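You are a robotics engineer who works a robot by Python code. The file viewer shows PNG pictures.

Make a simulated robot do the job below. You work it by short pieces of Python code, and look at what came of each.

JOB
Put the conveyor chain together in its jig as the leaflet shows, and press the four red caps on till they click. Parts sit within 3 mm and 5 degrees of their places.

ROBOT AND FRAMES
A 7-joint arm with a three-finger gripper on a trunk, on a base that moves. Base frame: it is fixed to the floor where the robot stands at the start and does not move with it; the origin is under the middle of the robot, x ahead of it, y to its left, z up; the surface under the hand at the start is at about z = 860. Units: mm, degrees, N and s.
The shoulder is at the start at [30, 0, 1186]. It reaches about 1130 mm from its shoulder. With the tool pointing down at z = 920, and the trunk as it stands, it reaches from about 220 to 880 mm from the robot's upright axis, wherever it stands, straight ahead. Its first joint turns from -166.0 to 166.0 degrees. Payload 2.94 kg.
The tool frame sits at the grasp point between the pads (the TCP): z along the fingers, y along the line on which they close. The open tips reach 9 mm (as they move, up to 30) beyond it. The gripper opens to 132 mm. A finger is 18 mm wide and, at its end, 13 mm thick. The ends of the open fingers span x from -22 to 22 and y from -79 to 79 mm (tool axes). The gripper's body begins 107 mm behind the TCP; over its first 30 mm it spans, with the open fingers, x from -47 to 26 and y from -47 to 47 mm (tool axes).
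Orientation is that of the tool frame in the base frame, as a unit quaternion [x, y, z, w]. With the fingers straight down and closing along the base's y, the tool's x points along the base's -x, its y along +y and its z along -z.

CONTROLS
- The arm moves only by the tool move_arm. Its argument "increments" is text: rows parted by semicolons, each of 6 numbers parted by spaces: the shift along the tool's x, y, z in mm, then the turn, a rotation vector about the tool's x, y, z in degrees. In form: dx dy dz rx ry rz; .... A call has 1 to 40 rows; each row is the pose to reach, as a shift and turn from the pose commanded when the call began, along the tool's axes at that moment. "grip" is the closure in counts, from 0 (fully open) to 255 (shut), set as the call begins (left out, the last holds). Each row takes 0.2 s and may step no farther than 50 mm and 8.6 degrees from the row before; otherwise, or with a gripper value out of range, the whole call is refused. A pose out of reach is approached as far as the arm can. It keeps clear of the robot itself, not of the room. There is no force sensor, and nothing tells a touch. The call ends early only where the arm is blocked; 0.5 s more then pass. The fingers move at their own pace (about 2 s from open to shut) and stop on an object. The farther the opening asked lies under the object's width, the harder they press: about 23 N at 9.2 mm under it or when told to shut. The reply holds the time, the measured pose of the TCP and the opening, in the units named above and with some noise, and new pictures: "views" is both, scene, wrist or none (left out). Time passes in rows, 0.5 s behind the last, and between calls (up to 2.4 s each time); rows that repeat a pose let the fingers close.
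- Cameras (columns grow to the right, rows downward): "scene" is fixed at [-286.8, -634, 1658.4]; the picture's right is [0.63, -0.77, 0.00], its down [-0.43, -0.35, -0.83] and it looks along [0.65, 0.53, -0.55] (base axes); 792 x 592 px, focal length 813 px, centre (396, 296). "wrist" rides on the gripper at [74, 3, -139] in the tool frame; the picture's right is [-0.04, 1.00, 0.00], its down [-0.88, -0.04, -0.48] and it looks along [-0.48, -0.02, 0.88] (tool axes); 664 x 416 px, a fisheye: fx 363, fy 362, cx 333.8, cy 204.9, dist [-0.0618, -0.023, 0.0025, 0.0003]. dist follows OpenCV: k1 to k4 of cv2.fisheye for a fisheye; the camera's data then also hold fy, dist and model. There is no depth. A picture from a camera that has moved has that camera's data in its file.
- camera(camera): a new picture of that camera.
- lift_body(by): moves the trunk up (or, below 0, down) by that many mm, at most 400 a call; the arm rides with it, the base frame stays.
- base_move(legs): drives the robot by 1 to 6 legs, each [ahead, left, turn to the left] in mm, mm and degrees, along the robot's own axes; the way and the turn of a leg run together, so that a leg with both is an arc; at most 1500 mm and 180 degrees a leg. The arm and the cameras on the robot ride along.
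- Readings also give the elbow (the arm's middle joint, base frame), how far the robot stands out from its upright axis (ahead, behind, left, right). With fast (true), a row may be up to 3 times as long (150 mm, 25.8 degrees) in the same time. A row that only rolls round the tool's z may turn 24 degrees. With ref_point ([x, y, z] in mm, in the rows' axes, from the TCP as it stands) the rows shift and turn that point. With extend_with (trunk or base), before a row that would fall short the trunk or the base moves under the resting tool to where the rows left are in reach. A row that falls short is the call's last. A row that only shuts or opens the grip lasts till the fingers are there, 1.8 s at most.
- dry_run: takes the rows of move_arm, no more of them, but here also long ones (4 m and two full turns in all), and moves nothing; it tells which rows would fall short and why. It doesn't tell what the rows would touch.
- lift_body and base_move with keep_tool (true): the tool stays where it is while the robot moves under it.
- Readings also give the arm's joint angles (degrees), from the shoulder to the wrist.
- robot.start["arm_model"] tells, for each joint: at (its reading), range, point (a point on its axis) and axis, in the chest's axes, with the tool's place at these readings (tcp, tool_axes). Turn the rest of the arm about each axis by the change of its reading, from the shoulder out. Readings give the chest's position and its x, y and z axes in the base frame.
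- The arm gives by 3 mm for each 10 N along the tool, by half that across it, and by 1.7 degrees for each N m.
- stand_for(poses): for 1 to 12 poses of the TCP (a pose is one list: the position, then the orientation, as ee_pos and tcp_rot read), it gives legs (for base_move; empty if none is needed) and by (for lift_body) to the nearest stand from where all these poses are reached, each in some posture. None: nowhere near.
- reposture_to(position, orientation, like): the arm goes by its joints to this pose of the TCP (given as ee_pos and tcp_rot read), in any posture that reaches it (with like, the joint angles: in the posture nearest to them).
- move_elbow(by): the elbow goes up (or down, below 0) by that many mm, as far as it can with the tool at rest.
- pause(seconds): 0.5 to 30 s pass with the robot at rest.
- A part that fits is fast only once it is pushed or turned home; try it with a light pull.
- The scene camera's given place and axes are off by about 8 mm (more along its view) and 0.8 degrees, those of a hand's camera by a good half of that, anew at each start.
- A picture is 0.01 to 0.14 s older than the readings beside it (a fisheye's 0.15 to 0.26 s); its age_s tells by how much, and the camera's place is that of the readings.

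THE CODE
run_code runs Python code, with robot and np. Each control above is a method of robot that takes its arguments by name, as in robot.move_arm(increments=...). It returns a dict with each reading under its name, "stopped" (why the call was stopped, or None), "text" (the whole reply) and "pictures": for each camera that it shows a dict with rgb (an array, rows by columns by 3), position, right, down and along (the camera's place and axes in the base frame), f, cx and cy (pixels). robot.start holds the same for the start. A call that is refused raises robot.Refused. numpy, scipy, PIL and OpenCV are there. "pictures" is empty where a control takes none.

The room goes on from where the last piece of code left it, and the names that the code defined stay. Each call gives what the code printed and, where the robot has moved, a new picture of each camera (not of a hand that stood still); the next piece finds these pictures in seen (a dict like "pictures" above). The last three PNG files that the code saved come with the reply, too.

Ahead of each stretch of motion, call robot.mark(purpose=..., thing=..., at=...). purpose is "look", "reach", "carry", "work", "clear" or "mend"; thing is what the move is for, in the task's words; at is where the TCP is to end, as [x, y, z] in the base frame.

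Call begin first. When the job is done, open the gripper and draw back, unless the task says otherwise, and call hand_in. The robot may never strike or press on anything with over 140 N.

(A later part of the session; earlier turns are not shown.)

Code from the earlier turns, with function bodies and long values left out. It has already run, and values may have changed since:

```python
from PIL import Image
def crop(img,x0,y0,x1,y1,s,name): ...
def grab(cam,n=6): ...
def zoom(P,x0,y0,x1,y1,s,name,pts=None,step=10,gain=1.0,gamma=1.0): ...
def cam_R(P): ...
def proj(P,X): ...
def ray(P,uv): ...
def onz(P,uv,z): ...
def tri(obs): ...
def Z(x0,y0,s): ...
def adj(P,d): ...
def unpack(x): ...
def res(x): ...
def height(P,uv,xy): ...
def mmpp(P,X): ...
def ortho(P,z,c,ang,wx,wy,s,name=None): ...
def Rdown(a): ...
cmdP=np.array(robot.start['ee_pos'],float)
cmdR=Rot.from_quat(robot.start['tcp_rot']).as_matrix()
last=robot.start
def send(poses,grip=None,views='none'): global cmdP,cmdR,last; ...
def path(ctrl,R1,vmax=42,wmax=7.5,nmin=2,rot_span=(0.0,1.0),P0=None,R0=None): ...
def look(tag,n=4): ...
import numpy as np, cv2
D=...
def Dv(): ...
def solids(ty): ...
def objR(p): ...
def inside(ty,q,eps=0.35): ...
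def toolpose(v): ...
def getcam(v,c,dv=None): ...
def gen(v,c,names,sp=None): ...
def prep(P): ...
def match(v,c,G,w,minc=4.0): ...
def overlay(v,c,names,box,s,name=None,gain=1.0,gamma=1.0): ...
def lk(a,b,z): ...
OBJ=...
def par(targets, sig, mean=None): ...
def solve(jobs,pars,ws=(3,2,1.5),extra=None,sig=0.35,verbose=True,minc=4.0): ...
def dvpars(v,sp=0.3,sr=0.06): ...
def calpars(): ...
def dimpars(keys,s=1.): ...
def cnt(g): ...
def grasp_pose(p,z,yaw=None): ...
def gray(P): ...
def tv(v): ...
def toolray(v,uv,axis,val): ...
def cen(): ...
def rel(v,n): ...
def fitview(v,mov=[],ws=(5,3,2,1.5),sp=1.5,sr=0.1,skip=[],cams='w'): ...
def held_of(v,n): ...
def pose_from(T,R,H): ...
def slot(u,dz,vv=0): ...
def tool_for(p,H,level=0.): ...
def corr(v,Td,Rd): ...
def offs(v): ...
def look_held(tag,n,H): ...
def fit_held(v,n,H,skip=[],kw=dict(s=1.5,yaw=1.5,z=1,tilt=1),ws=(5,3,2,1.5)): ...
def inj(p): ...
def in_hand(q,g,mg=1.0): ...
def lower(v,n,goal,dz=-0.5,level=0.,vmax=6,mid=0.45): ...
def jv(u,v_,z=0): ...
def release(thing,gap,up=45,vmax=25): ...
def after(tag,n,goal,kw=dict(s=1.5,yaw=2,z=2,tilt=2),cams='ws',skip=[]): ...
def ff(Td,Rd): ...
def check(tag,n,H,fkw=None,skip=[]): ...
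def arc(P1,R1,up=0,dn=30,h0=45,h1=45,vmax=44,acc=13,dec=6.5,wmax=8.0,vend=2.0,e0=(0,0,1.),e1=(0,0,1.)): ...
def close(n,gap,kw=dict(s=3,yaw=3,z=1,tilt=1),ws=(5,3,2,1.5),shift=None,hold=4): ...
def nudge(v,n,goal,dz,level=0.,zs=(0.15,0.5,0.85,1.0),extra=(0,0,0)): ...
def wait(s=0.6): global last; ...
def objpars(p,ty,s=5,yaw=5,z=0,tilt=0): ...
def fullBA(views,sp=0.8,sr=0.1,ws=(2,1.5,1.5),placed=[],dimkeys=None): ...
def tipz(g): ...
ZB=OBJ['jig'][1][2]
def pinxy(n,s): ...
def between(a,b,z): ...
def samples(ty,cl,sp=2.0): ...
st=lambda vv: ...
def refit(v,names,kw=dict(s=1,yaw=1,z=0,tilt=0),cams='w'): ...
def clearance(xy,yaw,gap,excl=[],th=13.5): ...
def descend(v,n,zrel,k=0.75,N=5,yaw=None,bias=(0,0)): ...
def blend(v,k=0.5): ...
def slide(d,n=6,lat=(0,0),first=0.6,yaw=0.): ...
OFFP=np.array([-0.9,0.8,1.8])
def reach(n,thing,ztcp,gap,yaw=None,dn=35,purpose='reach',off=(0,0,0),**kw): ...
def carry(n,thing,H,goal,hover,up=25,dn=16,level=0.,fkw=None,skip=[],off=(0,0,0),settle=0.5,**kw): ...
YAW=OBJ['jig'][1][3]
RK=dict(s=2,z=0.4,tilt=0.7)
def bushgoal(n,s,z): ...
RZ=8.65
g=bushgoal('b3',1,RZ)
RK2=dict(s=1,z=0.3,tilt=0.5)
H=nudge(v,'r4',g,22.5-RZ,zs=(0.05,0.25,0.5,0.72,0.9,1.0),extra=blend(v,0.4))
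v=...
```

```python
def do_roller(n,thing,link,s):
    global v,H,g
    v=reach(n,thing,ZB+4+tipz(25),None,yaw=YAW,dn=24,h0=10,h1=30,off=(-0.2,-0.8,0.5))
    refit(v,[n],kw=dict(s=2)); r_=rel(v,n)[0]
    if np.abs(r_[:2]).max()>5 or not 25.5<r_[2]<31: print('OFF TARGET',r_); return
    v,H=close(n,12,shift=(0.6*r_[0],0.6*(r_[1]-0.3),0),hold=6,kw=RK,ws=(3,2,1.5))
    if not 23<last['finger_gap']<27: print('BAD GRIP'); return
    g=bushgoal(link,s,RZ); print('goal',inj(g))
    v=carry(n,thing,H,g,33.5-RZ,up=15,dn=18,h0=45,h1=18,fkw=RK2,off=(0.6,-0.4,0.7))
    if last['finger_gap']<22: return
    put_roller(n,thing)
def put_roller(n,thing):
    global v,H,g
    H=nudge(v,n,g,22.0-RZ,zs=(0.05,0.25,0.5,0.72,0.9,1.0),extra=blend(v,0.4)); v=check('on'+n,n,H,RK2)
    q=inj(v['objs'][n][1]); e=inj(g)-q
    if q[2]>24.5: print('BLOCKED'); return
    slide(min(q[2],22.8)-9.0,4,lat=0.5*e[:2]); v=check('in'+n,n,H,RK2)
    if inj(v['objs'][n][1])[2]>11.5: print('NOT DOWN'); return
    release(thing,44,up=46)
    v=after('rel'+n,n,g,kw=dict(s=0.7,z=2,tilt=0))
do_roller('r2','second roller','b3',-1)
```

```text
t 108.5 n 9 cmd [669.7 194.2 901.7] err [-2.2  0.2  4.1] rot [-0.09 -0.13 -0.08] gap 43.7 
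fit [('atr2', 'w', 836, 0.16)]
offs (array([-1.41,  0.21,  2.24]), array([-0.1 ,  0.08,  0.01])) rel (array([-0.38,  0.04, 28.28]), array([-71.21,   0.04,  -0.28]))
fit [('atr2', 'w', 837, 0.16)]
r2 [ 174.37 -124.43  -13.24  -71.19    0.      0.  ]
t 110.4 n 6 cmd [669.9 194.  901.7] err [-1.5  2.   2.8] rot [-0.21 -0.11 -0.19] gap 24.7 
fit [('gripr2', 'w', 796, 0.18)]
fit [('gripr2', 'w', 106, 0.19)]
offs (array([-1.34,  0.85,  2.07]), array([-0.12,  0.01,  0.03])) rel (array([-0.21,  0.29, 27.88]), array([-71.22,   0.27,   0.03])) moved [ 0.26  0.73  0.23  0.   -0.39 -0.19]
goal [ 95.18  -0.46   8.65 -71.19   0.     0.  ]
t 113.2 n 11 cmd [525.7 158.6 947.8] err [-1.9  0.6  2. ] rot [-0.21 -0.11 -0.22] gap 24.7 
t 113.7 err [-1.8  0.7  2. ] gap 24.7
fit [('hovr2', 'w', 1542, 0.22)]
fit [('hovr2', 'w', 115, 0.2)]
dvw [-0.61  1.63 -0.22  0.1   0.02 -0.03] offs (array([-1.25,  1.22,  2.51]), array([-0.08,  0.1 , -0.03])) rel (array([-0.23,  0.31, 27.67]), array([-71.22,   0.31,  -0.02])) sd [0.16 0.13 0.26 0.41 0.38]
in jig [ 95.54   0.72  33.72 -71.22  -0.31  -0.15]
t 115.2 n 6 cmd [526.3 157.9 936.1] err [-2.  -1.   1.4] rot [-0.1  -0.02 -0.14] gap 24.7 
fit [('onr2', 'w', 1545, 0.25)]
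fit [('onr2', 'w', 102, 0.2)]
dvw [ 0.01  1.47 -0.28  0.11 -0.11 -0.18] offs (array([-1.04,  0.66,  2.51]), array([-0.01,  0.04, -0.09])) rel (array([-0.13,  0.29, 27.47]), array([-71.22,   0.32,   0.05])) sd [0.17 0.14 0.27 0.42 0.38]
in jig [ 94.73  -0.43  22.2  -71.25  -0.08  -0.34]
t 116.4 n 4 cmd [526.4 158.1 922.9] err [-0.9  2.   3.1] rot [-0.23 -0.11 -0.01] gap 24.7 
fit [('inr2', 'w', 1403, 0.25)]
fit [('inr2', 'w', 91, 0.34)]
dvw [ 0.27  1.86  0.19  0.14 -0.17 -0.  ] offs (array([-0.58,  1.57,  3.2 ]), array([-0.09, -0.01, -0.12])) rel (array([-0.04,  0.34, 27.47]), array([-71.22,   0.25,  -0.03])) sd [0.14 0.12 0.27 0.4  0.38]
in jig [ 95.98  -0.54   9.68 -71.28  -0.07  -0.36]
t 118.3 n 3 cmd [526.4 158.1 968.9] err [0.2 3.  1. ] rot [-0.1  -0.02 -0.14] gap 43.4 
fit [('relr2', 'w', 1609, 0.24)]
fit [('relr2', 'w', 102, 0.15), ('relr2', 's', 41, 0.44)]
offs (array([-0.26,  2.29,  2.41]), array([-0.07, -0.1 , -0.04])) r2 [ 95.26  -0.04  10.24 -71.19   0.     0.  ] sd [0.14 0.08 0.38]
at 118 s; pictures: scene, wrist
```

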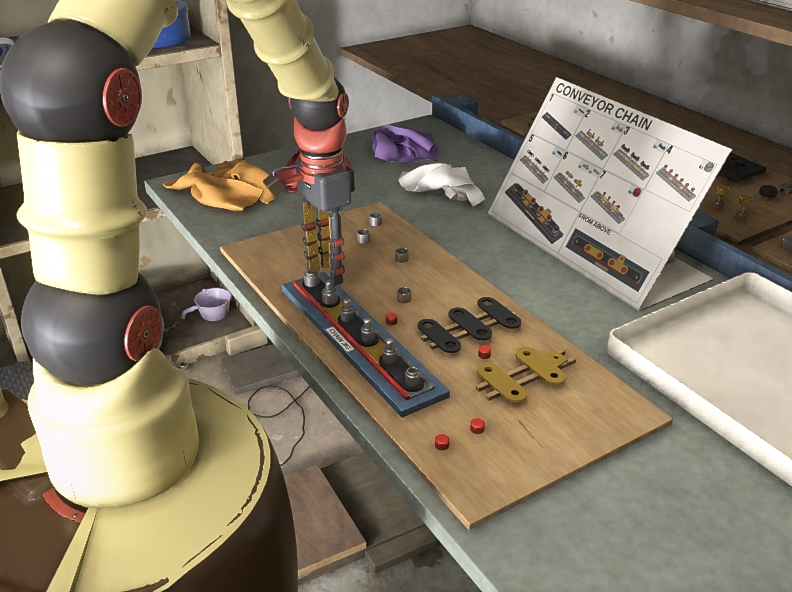

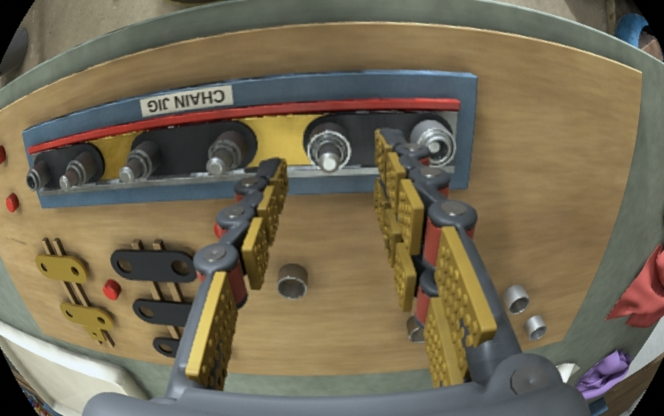

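```python
do_roller('r5','third roller','b2',1)
```

```text
t 120.9 n 12 cmd [744.9 274.2 901.7] err [1.2 1.  0.4] rot [ 0.02 -0.14 -0.06] gap 43.4 
fit [('atr5', 'w', 287, 0.17)]
offs (array([ 1.11, -0.12,  2.29]), array([ 0.08, -0.09, -0.02])) rel (array([ 2.16, -0.57, 28.33]), array([-71.17,  -0.06,  -0.06]))
fit [('atr5', 'w', 287, 0.17)]
r5 [ 274.47 -169.75  -13.24  -71.19    0.      0.  ]
t 122.2 n 6 cmd [743.5 274.1 901.7] err [0.8 0.1 1.8] rot [-0.09 -0.13 -0.08] gap 24.4 
fit [('gripr5', 'w', 138, 0.13)]
fit [('gripr5', 'w', 110, 0.21)]
offs (array([ 0.38, -0.45,  1.56]), array([ 0.09,  0.  , -0.05])) rel (array([ 0.36,  0.29, 27.41]), array([-71.14,   0.47,  -0.38])) moved [-0.07 -0.35  0.19  0.    0.15 -0.51]
goal [ 32.62   0.35   8.65 -71.19   0.     0.  ]
t 126.2 n 15 cmd [505.3  99.5 947.3] err [-1.2  2.6 -0.4] rot [-0.09 -0.13 -0.03] gap 24.4 
t 126.7 err [-1.4  2.6 -0.5] gap 24.4
fit [('hovr5', 'w', 1663, 0.26)]
fit [('hovr5', 'w', 116, 0.2)]
dvw [-0.25  1.47  0.51  0.07 -0.07 -0.07] offs (array([-1.09,  1.94,  0.67]), array([0.07, 0.12, 0.03])) rel (array([ 0.21,  0.42, 27.22]), array([-71.14,   0.35,  -0.41])) sd [0.17 0.13 0.26 0.42 0.38]
in jig [ 33.88   1.52  31.85 -71.16   0.19  -0.29]
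t 128.3 n 6 cmd [505.6  98.2 937.5] err [-1.1 -0.1  1.1] rot [-0.07  0.03  0.  ] gap 24.4 
fit [('onr5', 'w', 1773, 0.29)]
fit [('onr5', 'w', 105, 0.21)]
dvw [ 0.35  0.69  0.59  0.15 -0.17 -0.05] offs (array([0.05, 0.77, 1.22]), array([-0.08,  0.28,  0.03])) rel (array([ 0.21,  0.4 , 27.06]), array([-71.14,   0.27,  -0.37])) sd [0.18 0.14 0.27 0.43 0.39]
in jig [ 32.06  -0.71  22.72 -71.19   0.12  -0.22]
t 129.3 n 4 cmd [505.2  98.7 923.8] err [-1.4  0.5  1.3] rot [-0.18  0.05  0.  ] gap 24.4 
fit [('inr5', 'w', 1716, 0.28)]
fit [('inr5', 'w', 85, 0.22)]
dvw [ 0.01  1.39 -0.34  0.11 -0.09 -0.03] offs (array([-0.47,  1.19,  2.9 ]), array([-0.07,  0.35,  0.03])) rel (array([ 0.44,  0.38, 27.05]), array([-71.14,   0.21,  -0.44])) sd [0.14 0.12 0.27 0.4  0.35]
in jig [ 32.54   0.7   10.68 -71.19   0.22  -0.11]
t 131.0 n 3 cmd [505.2  98.7 969.8] err [-0.6  0.6 -0.6] rot [ 0.1  -0.35  0.13] gap 43.9 
fit [('relr5', 'w', 1701, 0.24)]
fit [('relr5', 'w', 106, 0.19), ('relr5', 's', 43, 0.41)]
offs (array([-1.26,  0.83,  0.75]), array([ 0.24, -0.21,  0.07])) r5 [ 32.41   1.09   9.52 -71.19   0.     0.  ] sd [0.15 0.07 0.39]
at 131 s; pictures: scene, wrist
```

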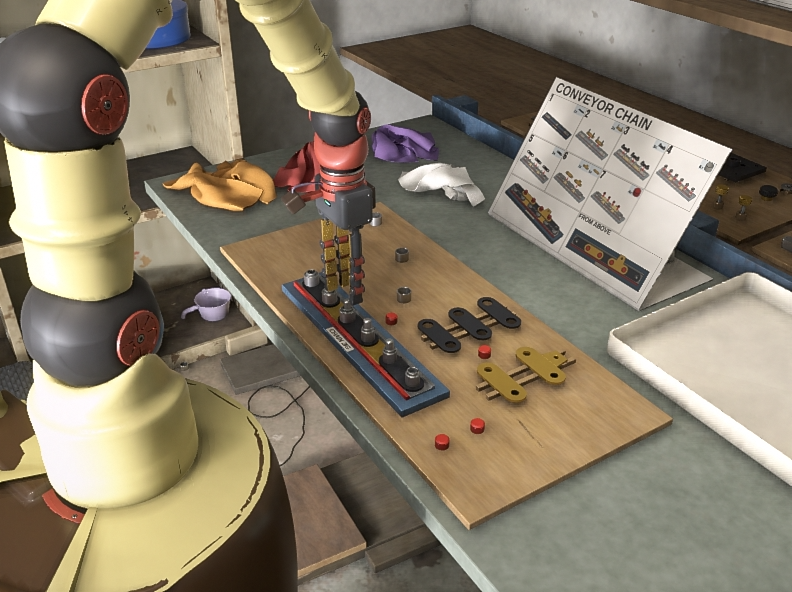

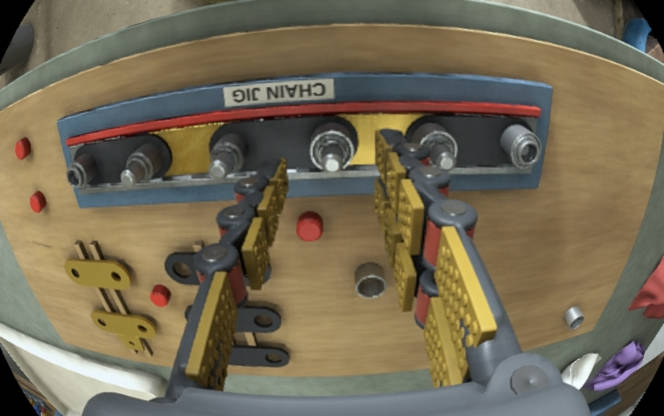

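```python
refit(v,['b1','b2','b3','pA','pB'])
import io,contextlib
_solve=solve
def solve(*a,**k): k['verbose']=False; return _solve(*a,**k)
do_roller('r6','fourth roller','b2',-1)
```

```text
fit [('relr5', 'w', 1825, 0.22)]
b1 [-126.71   -0.12    4.58   -0.21    0.03   -0.23]
b2 [ 0.73  0.19  4.76 -0.06 -0.27 -0.18]
b3 [127.3   -0.5    4.76   0.73  -0.21  -1.03]
pA [64.19 -0.81  0.84 -0.67  0.    0.  ]
pB [-62.87  -0.09   0.68   0.44   0.     0.  ]
t 135.1 n 14 cmd [813.  300.1 901.7] err [-1.5  1.2  2.7] rot [ 0.04 -0.03 -0.19] gap 43.9 
offs (array([-0.28, -0.63,  2.72]), array([ 0.14, -0.07, -0.17])) rel (array([ 0.99,  0.33, 28.75]), array([-71.03,  -0.02,  -0.  ]))
r6 [ 320.81 -225.63  -13.24  -71.19    0.      0.  ]
t 137.0 n 6 cmd [812.4 300.3 901.7] err [-0.4  1.   2.4] rot [-0.08 -0.01 -0.19] gap 24.2 
offs (array([-0.42, -1.14,  2.55]), array([ 0.03,  0.07, -0.01])) rel (array([ 0.7 ,  0.38, 28.59]), array([-71.18,   0.54,  -0.27])) moved [-0.18 -0.47 -0.    0.   -0.04 -0.49]
goal [-30.96   0.29   8.65 -71.19   0.     0.  ]
t 141.6 n 18 cmd [485.1  39.1 948.5] err [-1.7  0.3  2.2] rot [-0.08 -0.01 -0.18] gap 24.2 
t 142.1 err [-1.8  0.3  2.3] gap 24.2
dvw [-0.51  0.72  0.32  0.14 -0.13 -0.05] offs (array([-1.  ,  1.87,  2.68]), array([ 0.03,  0.14, -0.03])) rel (array([ 0.49,  0.41, 28.44]), array([-71.18,   0.51,  -0.22])) sd [0.18 0.13 0.26 0.41 0.39]
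in jig [-29.86   1.28  33.83 -71.22  -0.07  -0.37]
t 143.8 n 6 cmd [485.4  38.  936.7] err [-0.9  1.5  2. ] rot [ 0.24 -0.01  0.03] gap 24.2 
dvw [ 0.23  1.42 -0.05  0.17 -0.1  -0.1 ] offs (array([-0.4 ,  0.86,  2.19]), array([ 0.23,  0.03, -0.04])) rel (array([ 0.59,  0.29, 28.32]), array([-71.18,   0.43,   0.01])) sd [0.17 0.14 0.27 0.42 0.38]
in jig [-31.46  -0.22  21.62 -71.21   0.05  -0.51]
t 144.8 n 4 cmd [485.2  38.3 924.1] err [ 1.1 -0.1  2.4] rot [0.12 0.01 0.03] gap 24.2 
dvw [ 0.04  0.81 -1.01  0.23 -0.1  -0.03] offs (array([-0.35,  0.97,  3.42]), array([ 0.18,  0.16, -0.06])) rel (array([ 0.74,  0.37, 28.3 ]), array([-71.18,   0.48,  -0.26])) sd [0.15 0.13 0.28 0.4  0.37]
in jig [-31.06   0.23  10.26 -71.22   0.24  -0.52]
t 146.5 n 3 cmd [485.2  38.3 970.1] err [-2.   0.7  0.6] rot [-0.01 -0.09 -0.21] gap 43.9 
offs (array([-2.29,  2.33,  1.22]), array([ 0.04, -0.2 , -0.04])) r6 [-31.05   0.1   10.03 -71.19   0.     0.  ] sd [0.15 0.08 0.4 ]
at 147 s; pictures: scene, wrist
```

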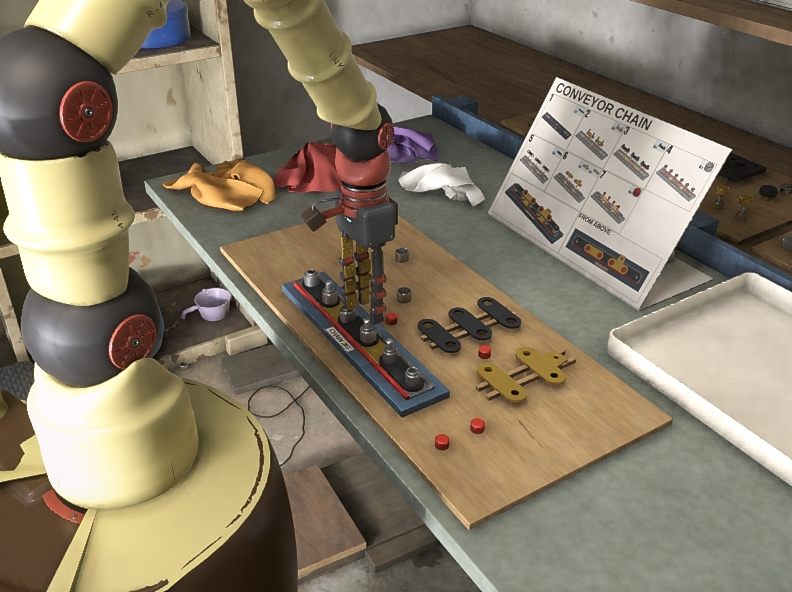

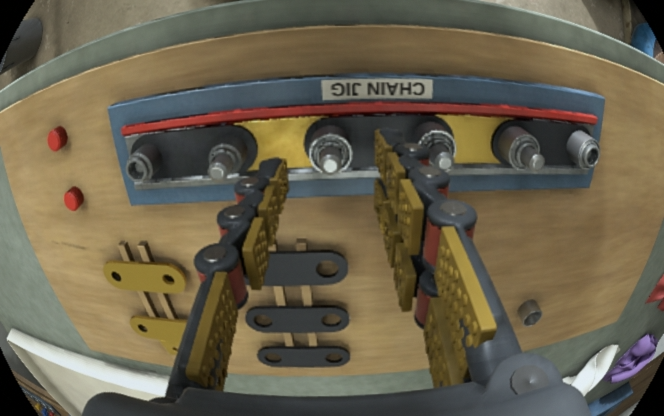

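```python
refit(v,['b1','b2','pB'])
do_roller('r3','fifth roller','b1',1)
```

```text
b1 [-126.71   -0.06    4.58   -0.17    0.03   -0.23]
b2 [ 1.05  0.1   4.76 -0.35 -0.27 -0.18]
pB [-63.03  -0.27   0.68   0.52   0.     0.  ]
t 149.3 n 12 cmd [735.7 171.7 901.7] err [-0.1  0.4  3.6] rot [-0.08 -0.01 -0.19] gap 43.9 
offs (array([-0.06,  0.43,  4.33]), array([ 0.06, -0.02, -0.01])) rel (array([ 0.85, -0.7 , 30.37]), array([-71.18,   0.  ,  -0.09]))
r3 [ 174.5  -193.99  -13.24  -71.19    0.      0.  ]
t 151.5 n 6 cmd [735.  171.3 901.7] err [-0.3  2.1  3.2] rot [-0.19  0.01 -0.19] gap 24.2 
offs (array([-0.32,  0.52,  3.75]), array([0.01, 0.08, 0.02])) rel (array([-0.18,  0.3 , 29.57]), array([-71.21,   0.44,   0.07])) moved [ 0.43  0.12  0.22  0.   -0.34 -0.26]
goal [-94.98  -0.1    8.65 -71.19   0.     0.  ]
t 155.1 n 16 cmd [464.  -21.3 949.5] err [-1.9  1.6  1.7] rot [-0.19  0.01 -0.22] gap 24.2 
t 155.6 err [-1.8  1.6  1.6] gap 24.2
dvw [ 0.4   0.5   0.35  0.08 -0.05 -0.04] offs (array([-0.97,  2.01,  2.69]), array([-0.02,  0.22, -0.09])) rel (array([-0.12,  0.31, 29.34]), array([-71.22,   0.5 ,  -0.04])) sd [0.18 0.14 0.27 0.44 0.4 ]
in jig [-93.8    1.21  33.91 -71.28  -0.3   -0.21]
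t 157.1 n 6 cmd [464.6 -22.5 937.6] err [-0.9  0.9  2. ] rot [ 0.15 -0.15 -0.19] gap 24.2 
dvw [ 0.21  1.64 -0.69  0.29 -0.04  0.06] offs (array([-0.93,  0.93,  3.14]), array([ 0.23,  0.12, -0.21])) rel (array([-0.01,  0.32, 29.11]), array([-71.21,   0.58,   0.02])) sd [0.18 0.14 0.27 0.43 0.39]
in jig [-95.53  -0.07  22.68 -71.32   0.04  -0.64]
t 158.2 n 4 cmd [464.7 -22.3 923.9] err [0.3 0.1 2.9] rot [ 0.06 -0.02 -0.3 ] gap 24.2 
dvw [ 0.53  1.43 -0.59  0.28 -0.12 -0.09] offs (array([-0.19,  0.63,  4.17]), array([ 0.06,  0.23, -0.19])) rel (array([ 0.07,  0.29, 29.19]), array([-71.22,   0.55,  -0.15])) sd [0.15 0.13 0.28 0.41 0.37]
in jig [-95.42  -0.78   9.96 -71.3    0.04  -0.57]
t 159.9 n 3 cmd [464.7 -22.3 969.9] err [ 0.2 -1.   3.8] rot [-0.04  0.11 -0.19] gap 43.6 
offs (array([ 0.24, -0.02,  3.49]), array([-0.01,  0.08, -0.21])) r3 [-95.09  -0.45  10.74 -71.19   0.     0.  ] sd [0.14 0.07 0.36]
at 160 s; pictures: scene, wrist
```

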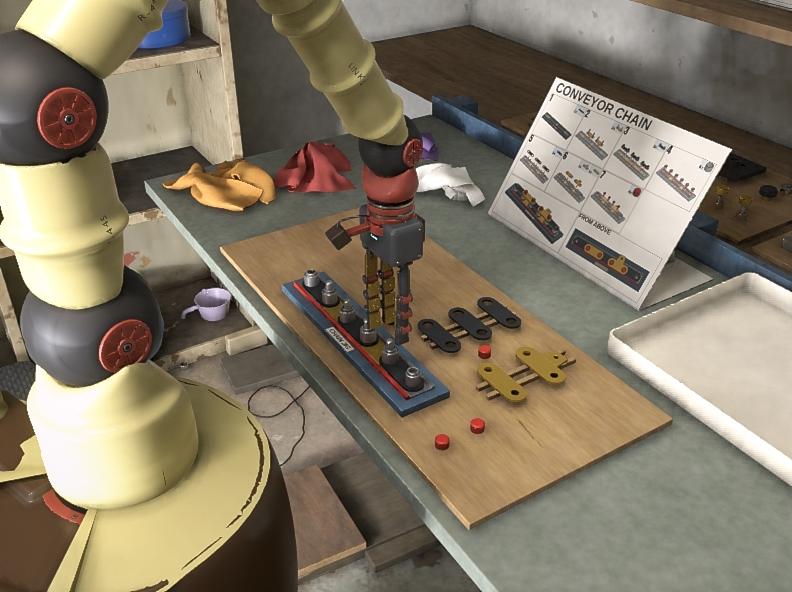

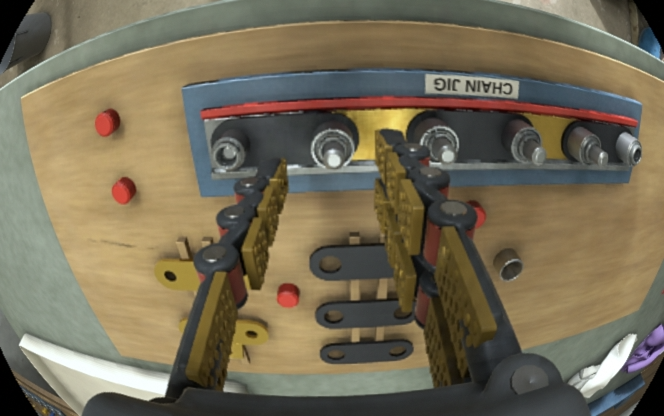

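```python
refit(v,['b1','b2','pB'])
do_roller('r1','sixth roller','b1',-1)
zoom(grab('scene',8),290,255,440,405,7,'a.png',gamma=0.75);
```

```text
b1 [-126.91   -0.36    4.58   -0.45    0.03   -0.23]
b2 [ 0.89  0.02  4.76 -0.43 -0.27 -0.18]
pB [-62.69  -0.47   0.68   0.57   0.     0.  ]
t 162.5 n 11 cmd [632.4  84.8 901.7] err [-1.4 -1.1  2.4] rot [ 0.26 -0.07 -0.08] gap 43.6 
offs (array([-1.79, -0.54,  2.34]), array([ 0.13, -0.06,  0.02])) rel (array([-0.47,  0.75, 28.37]), array([-71.21,  -0.02,  -0.02]))
r1 [  58.69 -124.72  -13.24  -71.19    0.      0.  ]
t 164.7 n 6 cmd [632.8  84.9 901.7] err [-0.7 -0.2  1.3] rot [ 0.15 -0.05 -0.08] gap 24.2 
offs (array([-0.66,  0.4 ,  1.79]), array([ 0.15, -0.05, -0.03])) rel (array([ 0.34,  0.37, 27.57]), array([-71.16,   0.36,   0.05])) moved [ 0.42  1.12  0.25  0.   -0.16 -0.32]
goal [-158.69   -0.06    8.65  -71.19    0.      0.  ]
t 167.8 n 13 cmd [443.9 -81.8 947.5] err [-1.8 -0.4  0.4] rot [ 0.15 -0.05 -0.05] gap 24.2 
t 168.3 err [-1.4 -0.4  0.4] gap 24.2
dvw [ 1.46  0.94 -0.06  0.19 -0.17  0.08] offs (array([-0.83,  0.66,  1.85]), array([ 0.12,  0.1 , -0.05])) rel (array([ 0.43,  0.24, 27.57]), array([-71.16,   0.18,   0.19])) sd [0.17 0.14 0.27 0.42 0.38]
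in jig [-158.78    0.68   32.85  -71.25   -0.27    0.04]
t 169.8 n 6 cmd [444.4 -82.1 936.7] err [ 0.1 -0.6  0.9] rot [ 0.24  0.08 -0.1 ] gap 24.2 
dvw [ 0.39  1.2  -0.1   0.22 -0.05 -0.12] offs (array([-0.15,  1.2 ,  1.9 ]), array([ 0.1 ,  0.22, -0.1 ])) rel (array([ 0.54,  0.27, 27.42]), array([-71.16,   0.13,   0.28])) sd [0.17 0.14 0.27 0.4  0.38]
in jig [-158.12   -0.29   22.21  -71.24   -0.33    0.08]
t 170.8 n 4 cmd [444.2 -82.4 923.4] err [-0.4 -0.9  1.6] rot [ 0.24  0.08 -0.1 ] gap 24.2 
dvw [ 1.23  1.58 -1.42  0.19 -0.17  0.  ] offs (array([-0.53,  1.46,  3.02]), array([ 0.15,  0.31, -0.09])) rel (array([ 0.51,  0.24, 27.36]), array([-71.16,   0.17,   0.09])) sd [0.15 0.13 0.27 0.41 0.37]
in jig [-158.31    0.29   10.18  -71.22   -0.12    0.07]
t 172.5 n 3 cmd [444.2 -82.4 969.4] err [-0.3  0.4  1.7] rot [ 0.24  0.08 -0.1 ] gap 43.7 
offs (array([-0.22,  1.67,  1.91]), array([ 0.15,  0.06, -0.06])) r1 [-158.09    0.45   10.43  -71.19    0.      0.  ] sd [0.14 0.07 0.35]
at 173 s; pictures: scene, wrist, a.png
```

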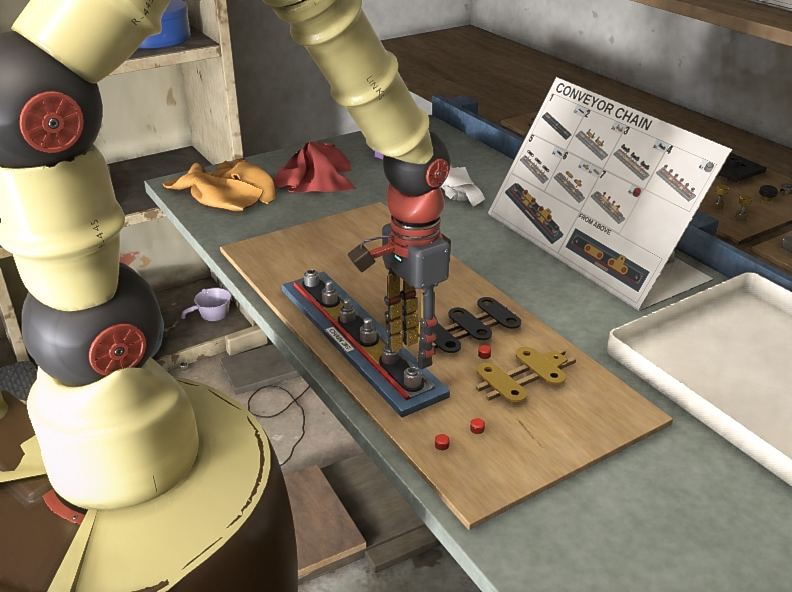

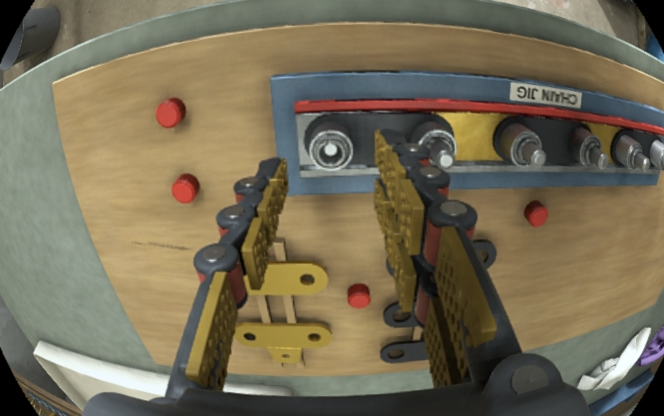

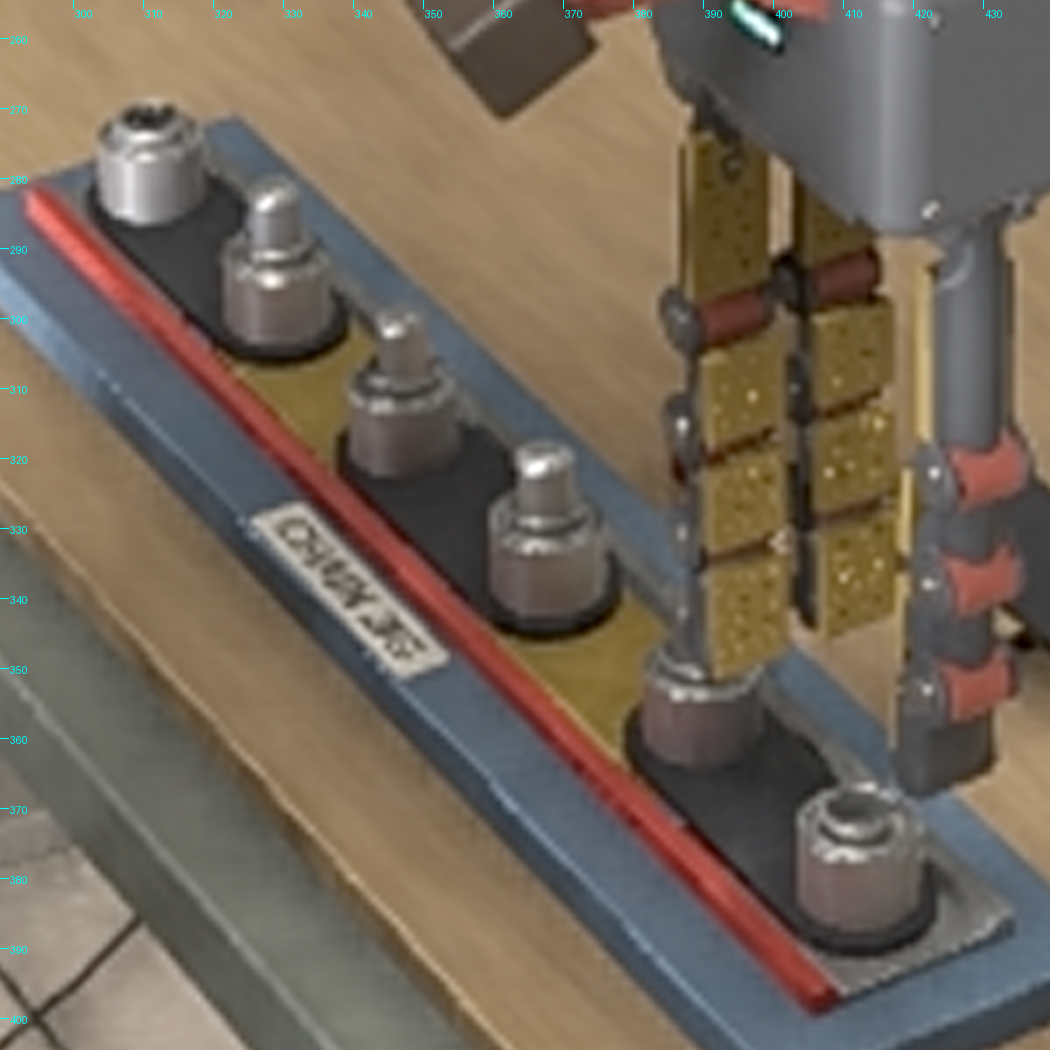

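```python
refit(v,['b1','i1','i2','i3','o1','o2','c2'])
for n in('i1','i2','i3','o1','o2'): print(n,clearance(OBJ[n][1][:2],OBJ[n][1][3],110,[n]))
print(tipz(110),tipz(96))
v=reach('i1','first inner plate',ZB+4.3+tipz(96),110,dn=24,h0=10,h1=30,off=(0,-0.5,0.7))
refit(v,['i1']); print(rel(v,'i1'))
overlay(v,'w',list(OBJ),(190,100,480,260),4,'a.png');
```

```text
b1 [-126.55   -0.35    4.58   -0.14    0.03   -0.23]
i1 [ -70.38 -108.17   -5.48   -0.01    0.      0.  ]
i2 [ -69.86 -169.54   -5.48    0.03    0.      0.  ]
i3 [ -70.14 -229.53   -5.48   -0.05    0.      0.  ]
o1 [-214.67 -120.09   -5.48    0.21    0.      0.  ]
o2 [-214.55 -194.47   -5.48   -0.18    0.      0.  ]
c2 [-140.5  -146.07  -13.24  -71.19    0.      0.  ]
i1 [('c1', 11.6), ('c2', 19.2)]
i2 [('c2', 4.9)]
i3 []
o1 [('c2', 0.0)]
o2 [('c2', 17.4)]
14.433141486413374 18.721734462580397
t 174.7 n 9 cmd [575.1 -32.5 896.2] err [-0.5  0.4  2.2] rot [-0.04  0.21 -0.07] gap 110.3 
offs (array([0.02, 0.26, 3.61]), array([ 0.11,  0.26, -0.01])) rel (array([ 0.8 , -0.22, 16.38]), array([ 0.01,  0.28, -0.14]))
i1 [ -70.27 -108.2    -5.48    0.07    0.      0.  ]
(array([ 0.8 , -0.16, 16.37]), array([ 0.09,  0.3 , -0.15]))
at 175 s; pictures: scene, wrist, a.png
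```

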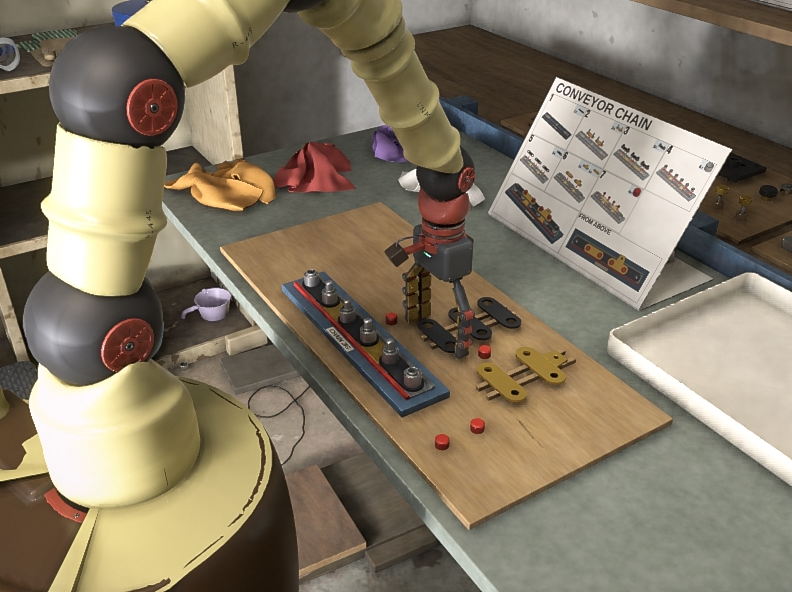

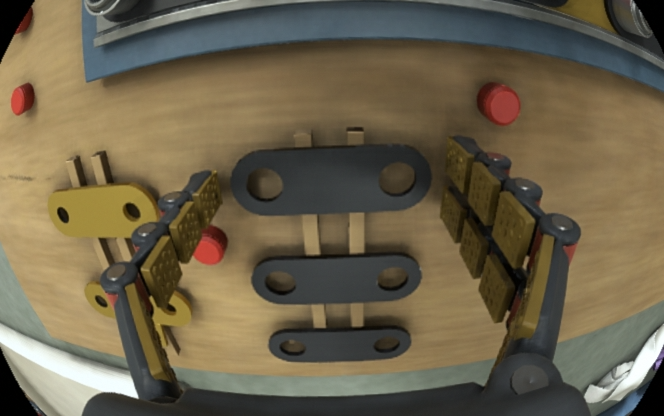

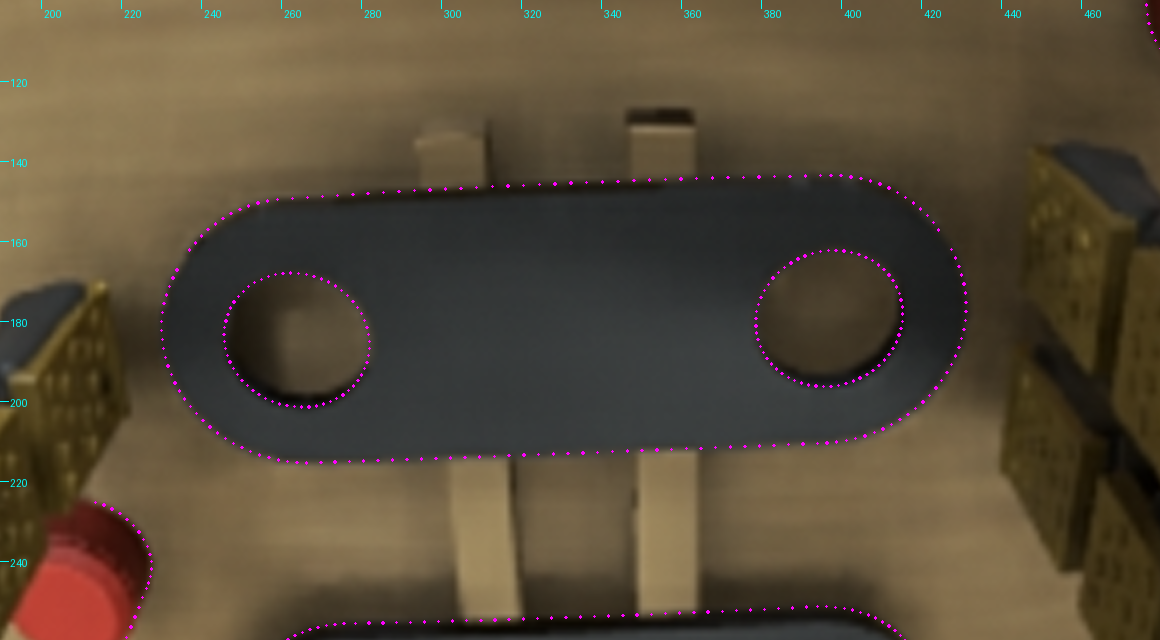

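```python
v,H=close('i1',84,shift=(0.5,-0.3,1.0),hold=6)
overlay(v,'w',list(OBJ),(190,100,480,260),3.5,'a.png');
```

```text
t 176.0 n 6 cmd [574.6 -32.7 895.2] err [0.1 0.5 2.9] rot [-0.06  0.1  -0.07] gap 96.5 
offs (array([0.35, 0.62, 2.97]), array([ 0.07,  0.24, -0.02])) rel (array([ 0.45,  0.61, 14.76]), array([-0.01,  1.33,  0.06])) moved [ 0.31  0.81 -0.02 -0.11 -0.56 -0.95]
at 176 s; pictures: scene, wrist, a.png
```

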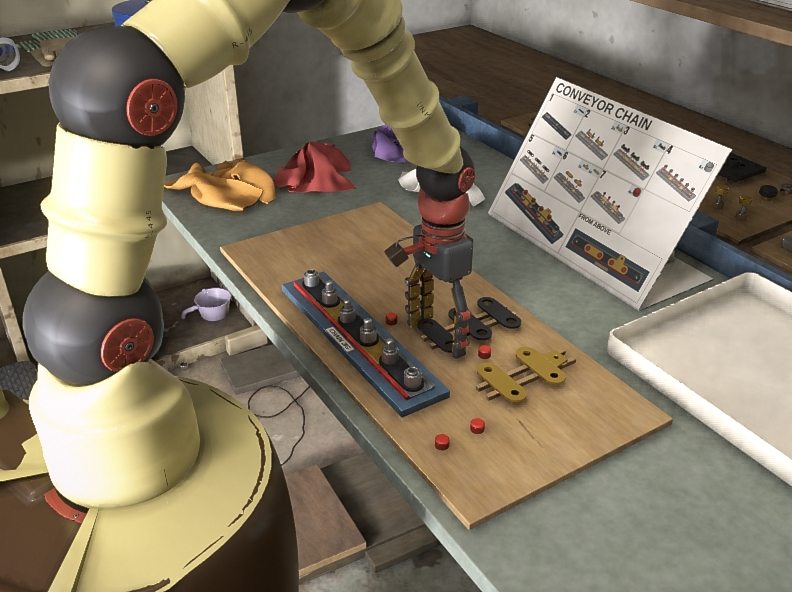

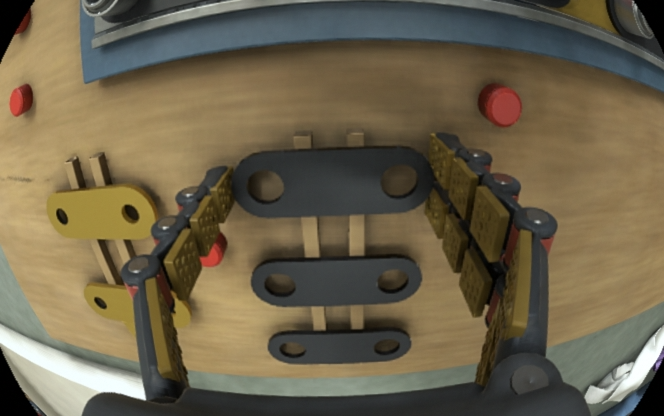

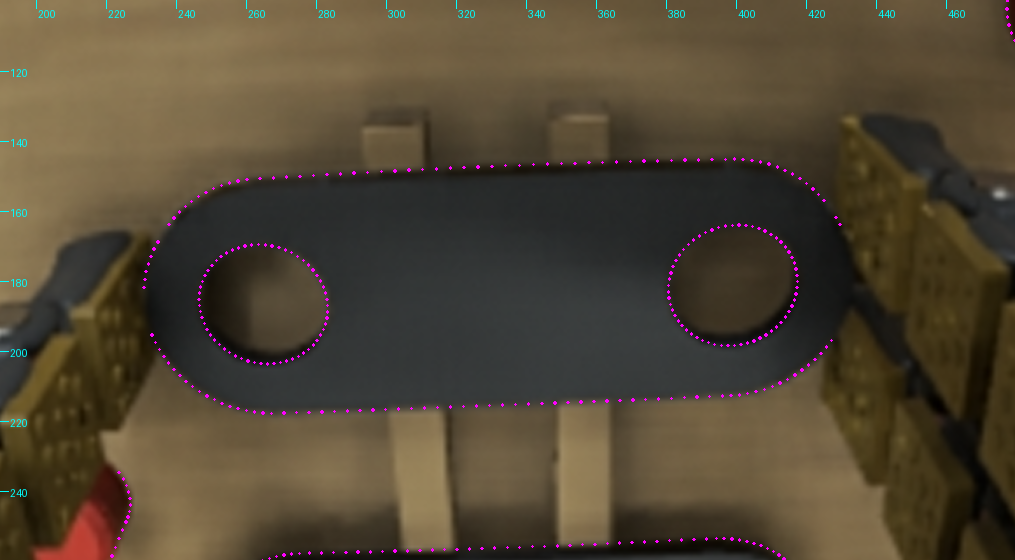

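```python
for n in('b1','b2','b3'): OBJ[n][1][4:6]=0
def linkgoal(n,z): p=OBJ[n][1]; return np.array([p[0],p[1],ZB+D['jh']+z,p[3],0,0])
def pathgap(pl,gap,halflen=49,halfw=17,zpart=15,tail=3):
    # least height of the part / finger tips over pins that they pass above
    out=[]
    P=np.array([cmdP]+[p for p,_ in pl]); Rs=[cmdR]+[r for _,r in pl]
    pins=[np.r_[pinxy(n,s),ZB+D['jh']+47.5] for n in('pA','pB') for s in(-1,1)]
    for i in range(len(P)-1):
        for k in(0,.25,.5,.75):
            T=P[i]*(1-k)+P[i+1]*k+OFFP
            if np.linalg.norm((T-P[-1]-OFFP)[:2])<2: continue
            for q in pins:
                l=(q-T)@Rs[i]
                if abs(l[0])<23+10 and abs(l[1])<max(gap/2+14,halflen)+10: out.append(l[2]-tipz(gap))
    return round(min(out),1) if out else None
IZ=27.3
g=linkgoal('b3',IZ); print(inj(g))
PK=dict(s=1.5,yaw=1.5,z=1,tilt=1.5)
Td,Rd=tool_for(g+[0,0,34-IZ,0,0,0],H); print(pathgap(arc(*ff(Td,Rd),up=15,dn=24,h0=60,h1=16),96))
v=carry('i1','first inner plate',H,g,34-IZ,up=15,dn=24,h0=60,h1=16,fkw=PK,off=(-0.2,0.3,0.5),dec=5)
overlay(v,'w',list(OBJ),(190,100,480,260),3.5,'a.png');
```

```text
[127.3   -0.5   27.3    0.73   0.     0.  ]
3.4
t 179.1 n 14 cmd [537.4 187.8 935.4] err [-0.1  0.4  0.6] rot [-0.06  0.1   0.23] gap 96.5 
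t 179.6 err [-0.3  0.2  0.6] gap 96.5
dvw [ 0.22  0.96  0.5   0.08 -0.05  0.05] offs (array([ 0.37, -0.12,  1.92]), array([-0.13,  0.16,  0.15])) rel (array([ 0.5 ,  0.48, 14.6 ]), array([ 0.47,  1.59, -0.84])) sd [0.14 0.1  0.28 0.26 0.59 0.59]
in jig [126.41  -2.22  33.78   1.35   0.03  -1.56]
at 180 s; pictures: scene, wrist, a.png
```

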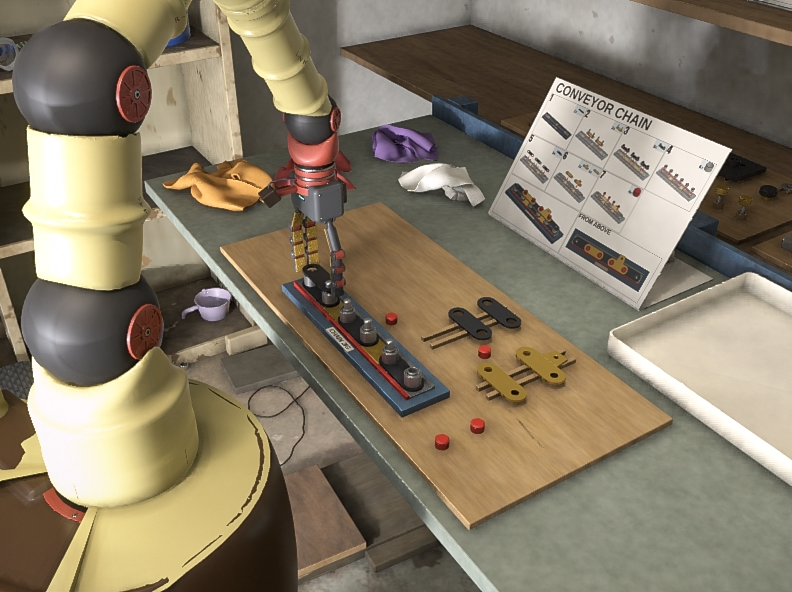

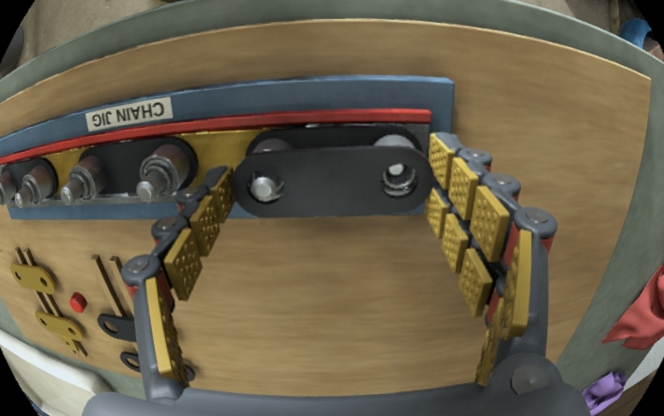

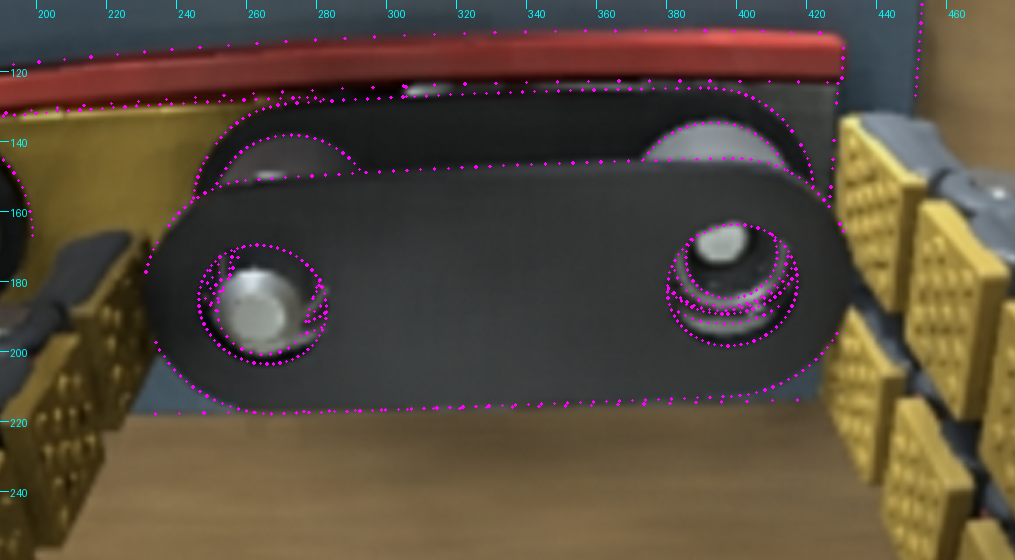

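```python
PK=dict(s=0.3,yaw=0.15,z=0.2,tilt=0.3)
fit_held(v,'i1',H,kw=PK); print(inj(v['objs']['i1'][1]))
H=nudge(v,'i1',g,-0.7,zs=(0.0,0.1,0.3,0.55,0.8,0.96,1.0),extra=blend(v,0.5)); v=check('oni1','i1',H,dict(s=0.7,yaw=0.5,z=0.7,tilt=1))
a=overlay(v,'w',['i1'],(200,110,460,240),4); b=zoom(v['s'],290,250,360,315,8,None,gamma=0.7)
im=Image.new('RGB',(a.width+b.width,a.height)); im.paste(a,(0,0)); im.paste(b,(a.width,0)); im.save('a.png')
```

```text
dvw [ 0.24  1.    0.47  0.09 -0.06  0.06] offs (array([ 0.38, -0.11,  1.96]), array([-0.13,  0.17,  0.15])) rel (array([ 0.47,  0.66, 14.71]), array([0.04, 1.39, 0.07])) sd [0.08 0.08 0.11 0.14 0.22 0.26]
[126.6   -2.24  33.7    0.93  -0.77  -1.09]
t 181.3 n 7 cmd [536.4 188.4 928.3] err [-1.4  1.2  2.2] rot [-0.28 -0.04  0.2 ] gap 96.5 
dvw [-0.05  1.42  1.14  0.14 -0.07 -0.04] offs (array([-0.28,  0.67,  2.17]), array([-0.18,  0.06,  0.3 ])) rel (array([ 0.41,  1.08, 14.95]), array([-0.03,  1.28,  0.7 ])) sd [0.13 0.08 0.24 0.26 0.49 0.55]
in jig [127.86  -0.31  26.58   0.82  -1.11  -1.11]
at 181 s; pictures: scene, wrist, a.png
```

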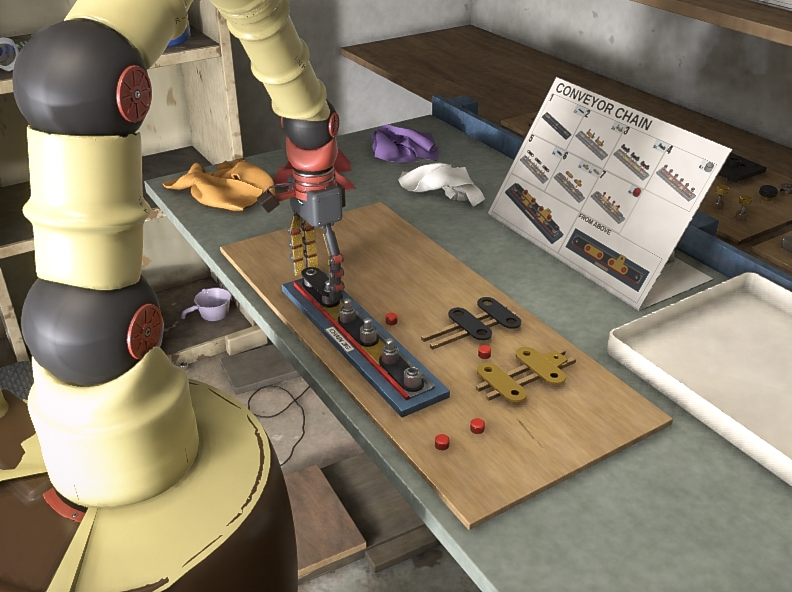

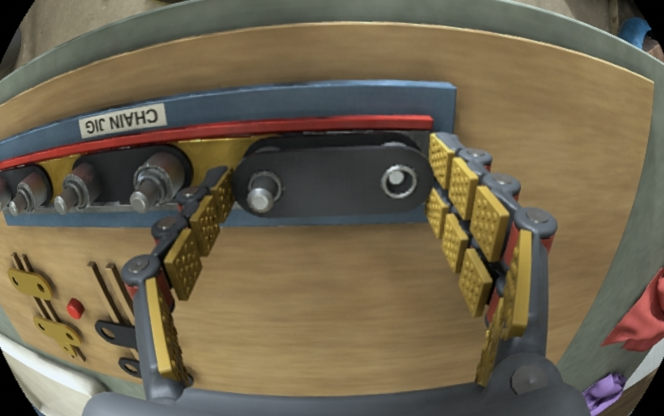

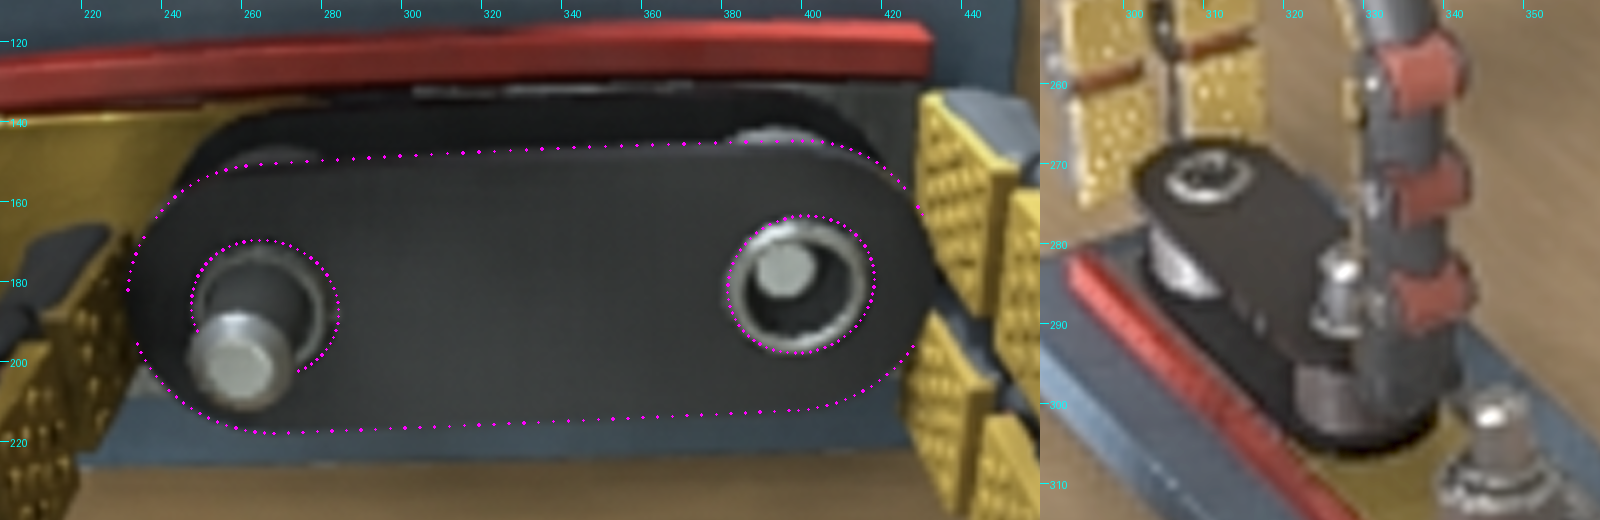

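```python
release('first inner plate',110,up=36)
v=after('reli1','i1',g,kw=dict(s=1,yaw=1,z=2,tilt=1))
refit(v,['b2','pA'])
a=overlay(v,'w',['i1'],(200,90,460,220),4); b=zoom(v['s'],290,250,360,315,8,None,gamma=0.7)
im=Image.new('RGB',(a.width+b.width,a.height)); im.paste(a,(0,0)); im.paste(b,(a.width,0)); im.save('a.png')
```

```text
t 182.8 n 3 cmd [536.4 188.4 964.3] err [-2.2  0.3  1.5] rot [-0.31 -0.27 -0.16] gap 110.3 
offs (array([-1.3 ,  1.21,  1.19]), array([-0.21, -0.04, -0.24])) i1 [127.39  -0.33  26.23   0.58  -0.18   0.03] sd [0.1  0.08 0.18 0.2  0.39 0.58]
b2 [ 0.83  0.01  4.76 -0.42  0.    0.  ]
pA [63.89 -0.63  0.84 -0.96  0.    0.  ]
at 183 s; pictures: scene, wrist, a.png
```

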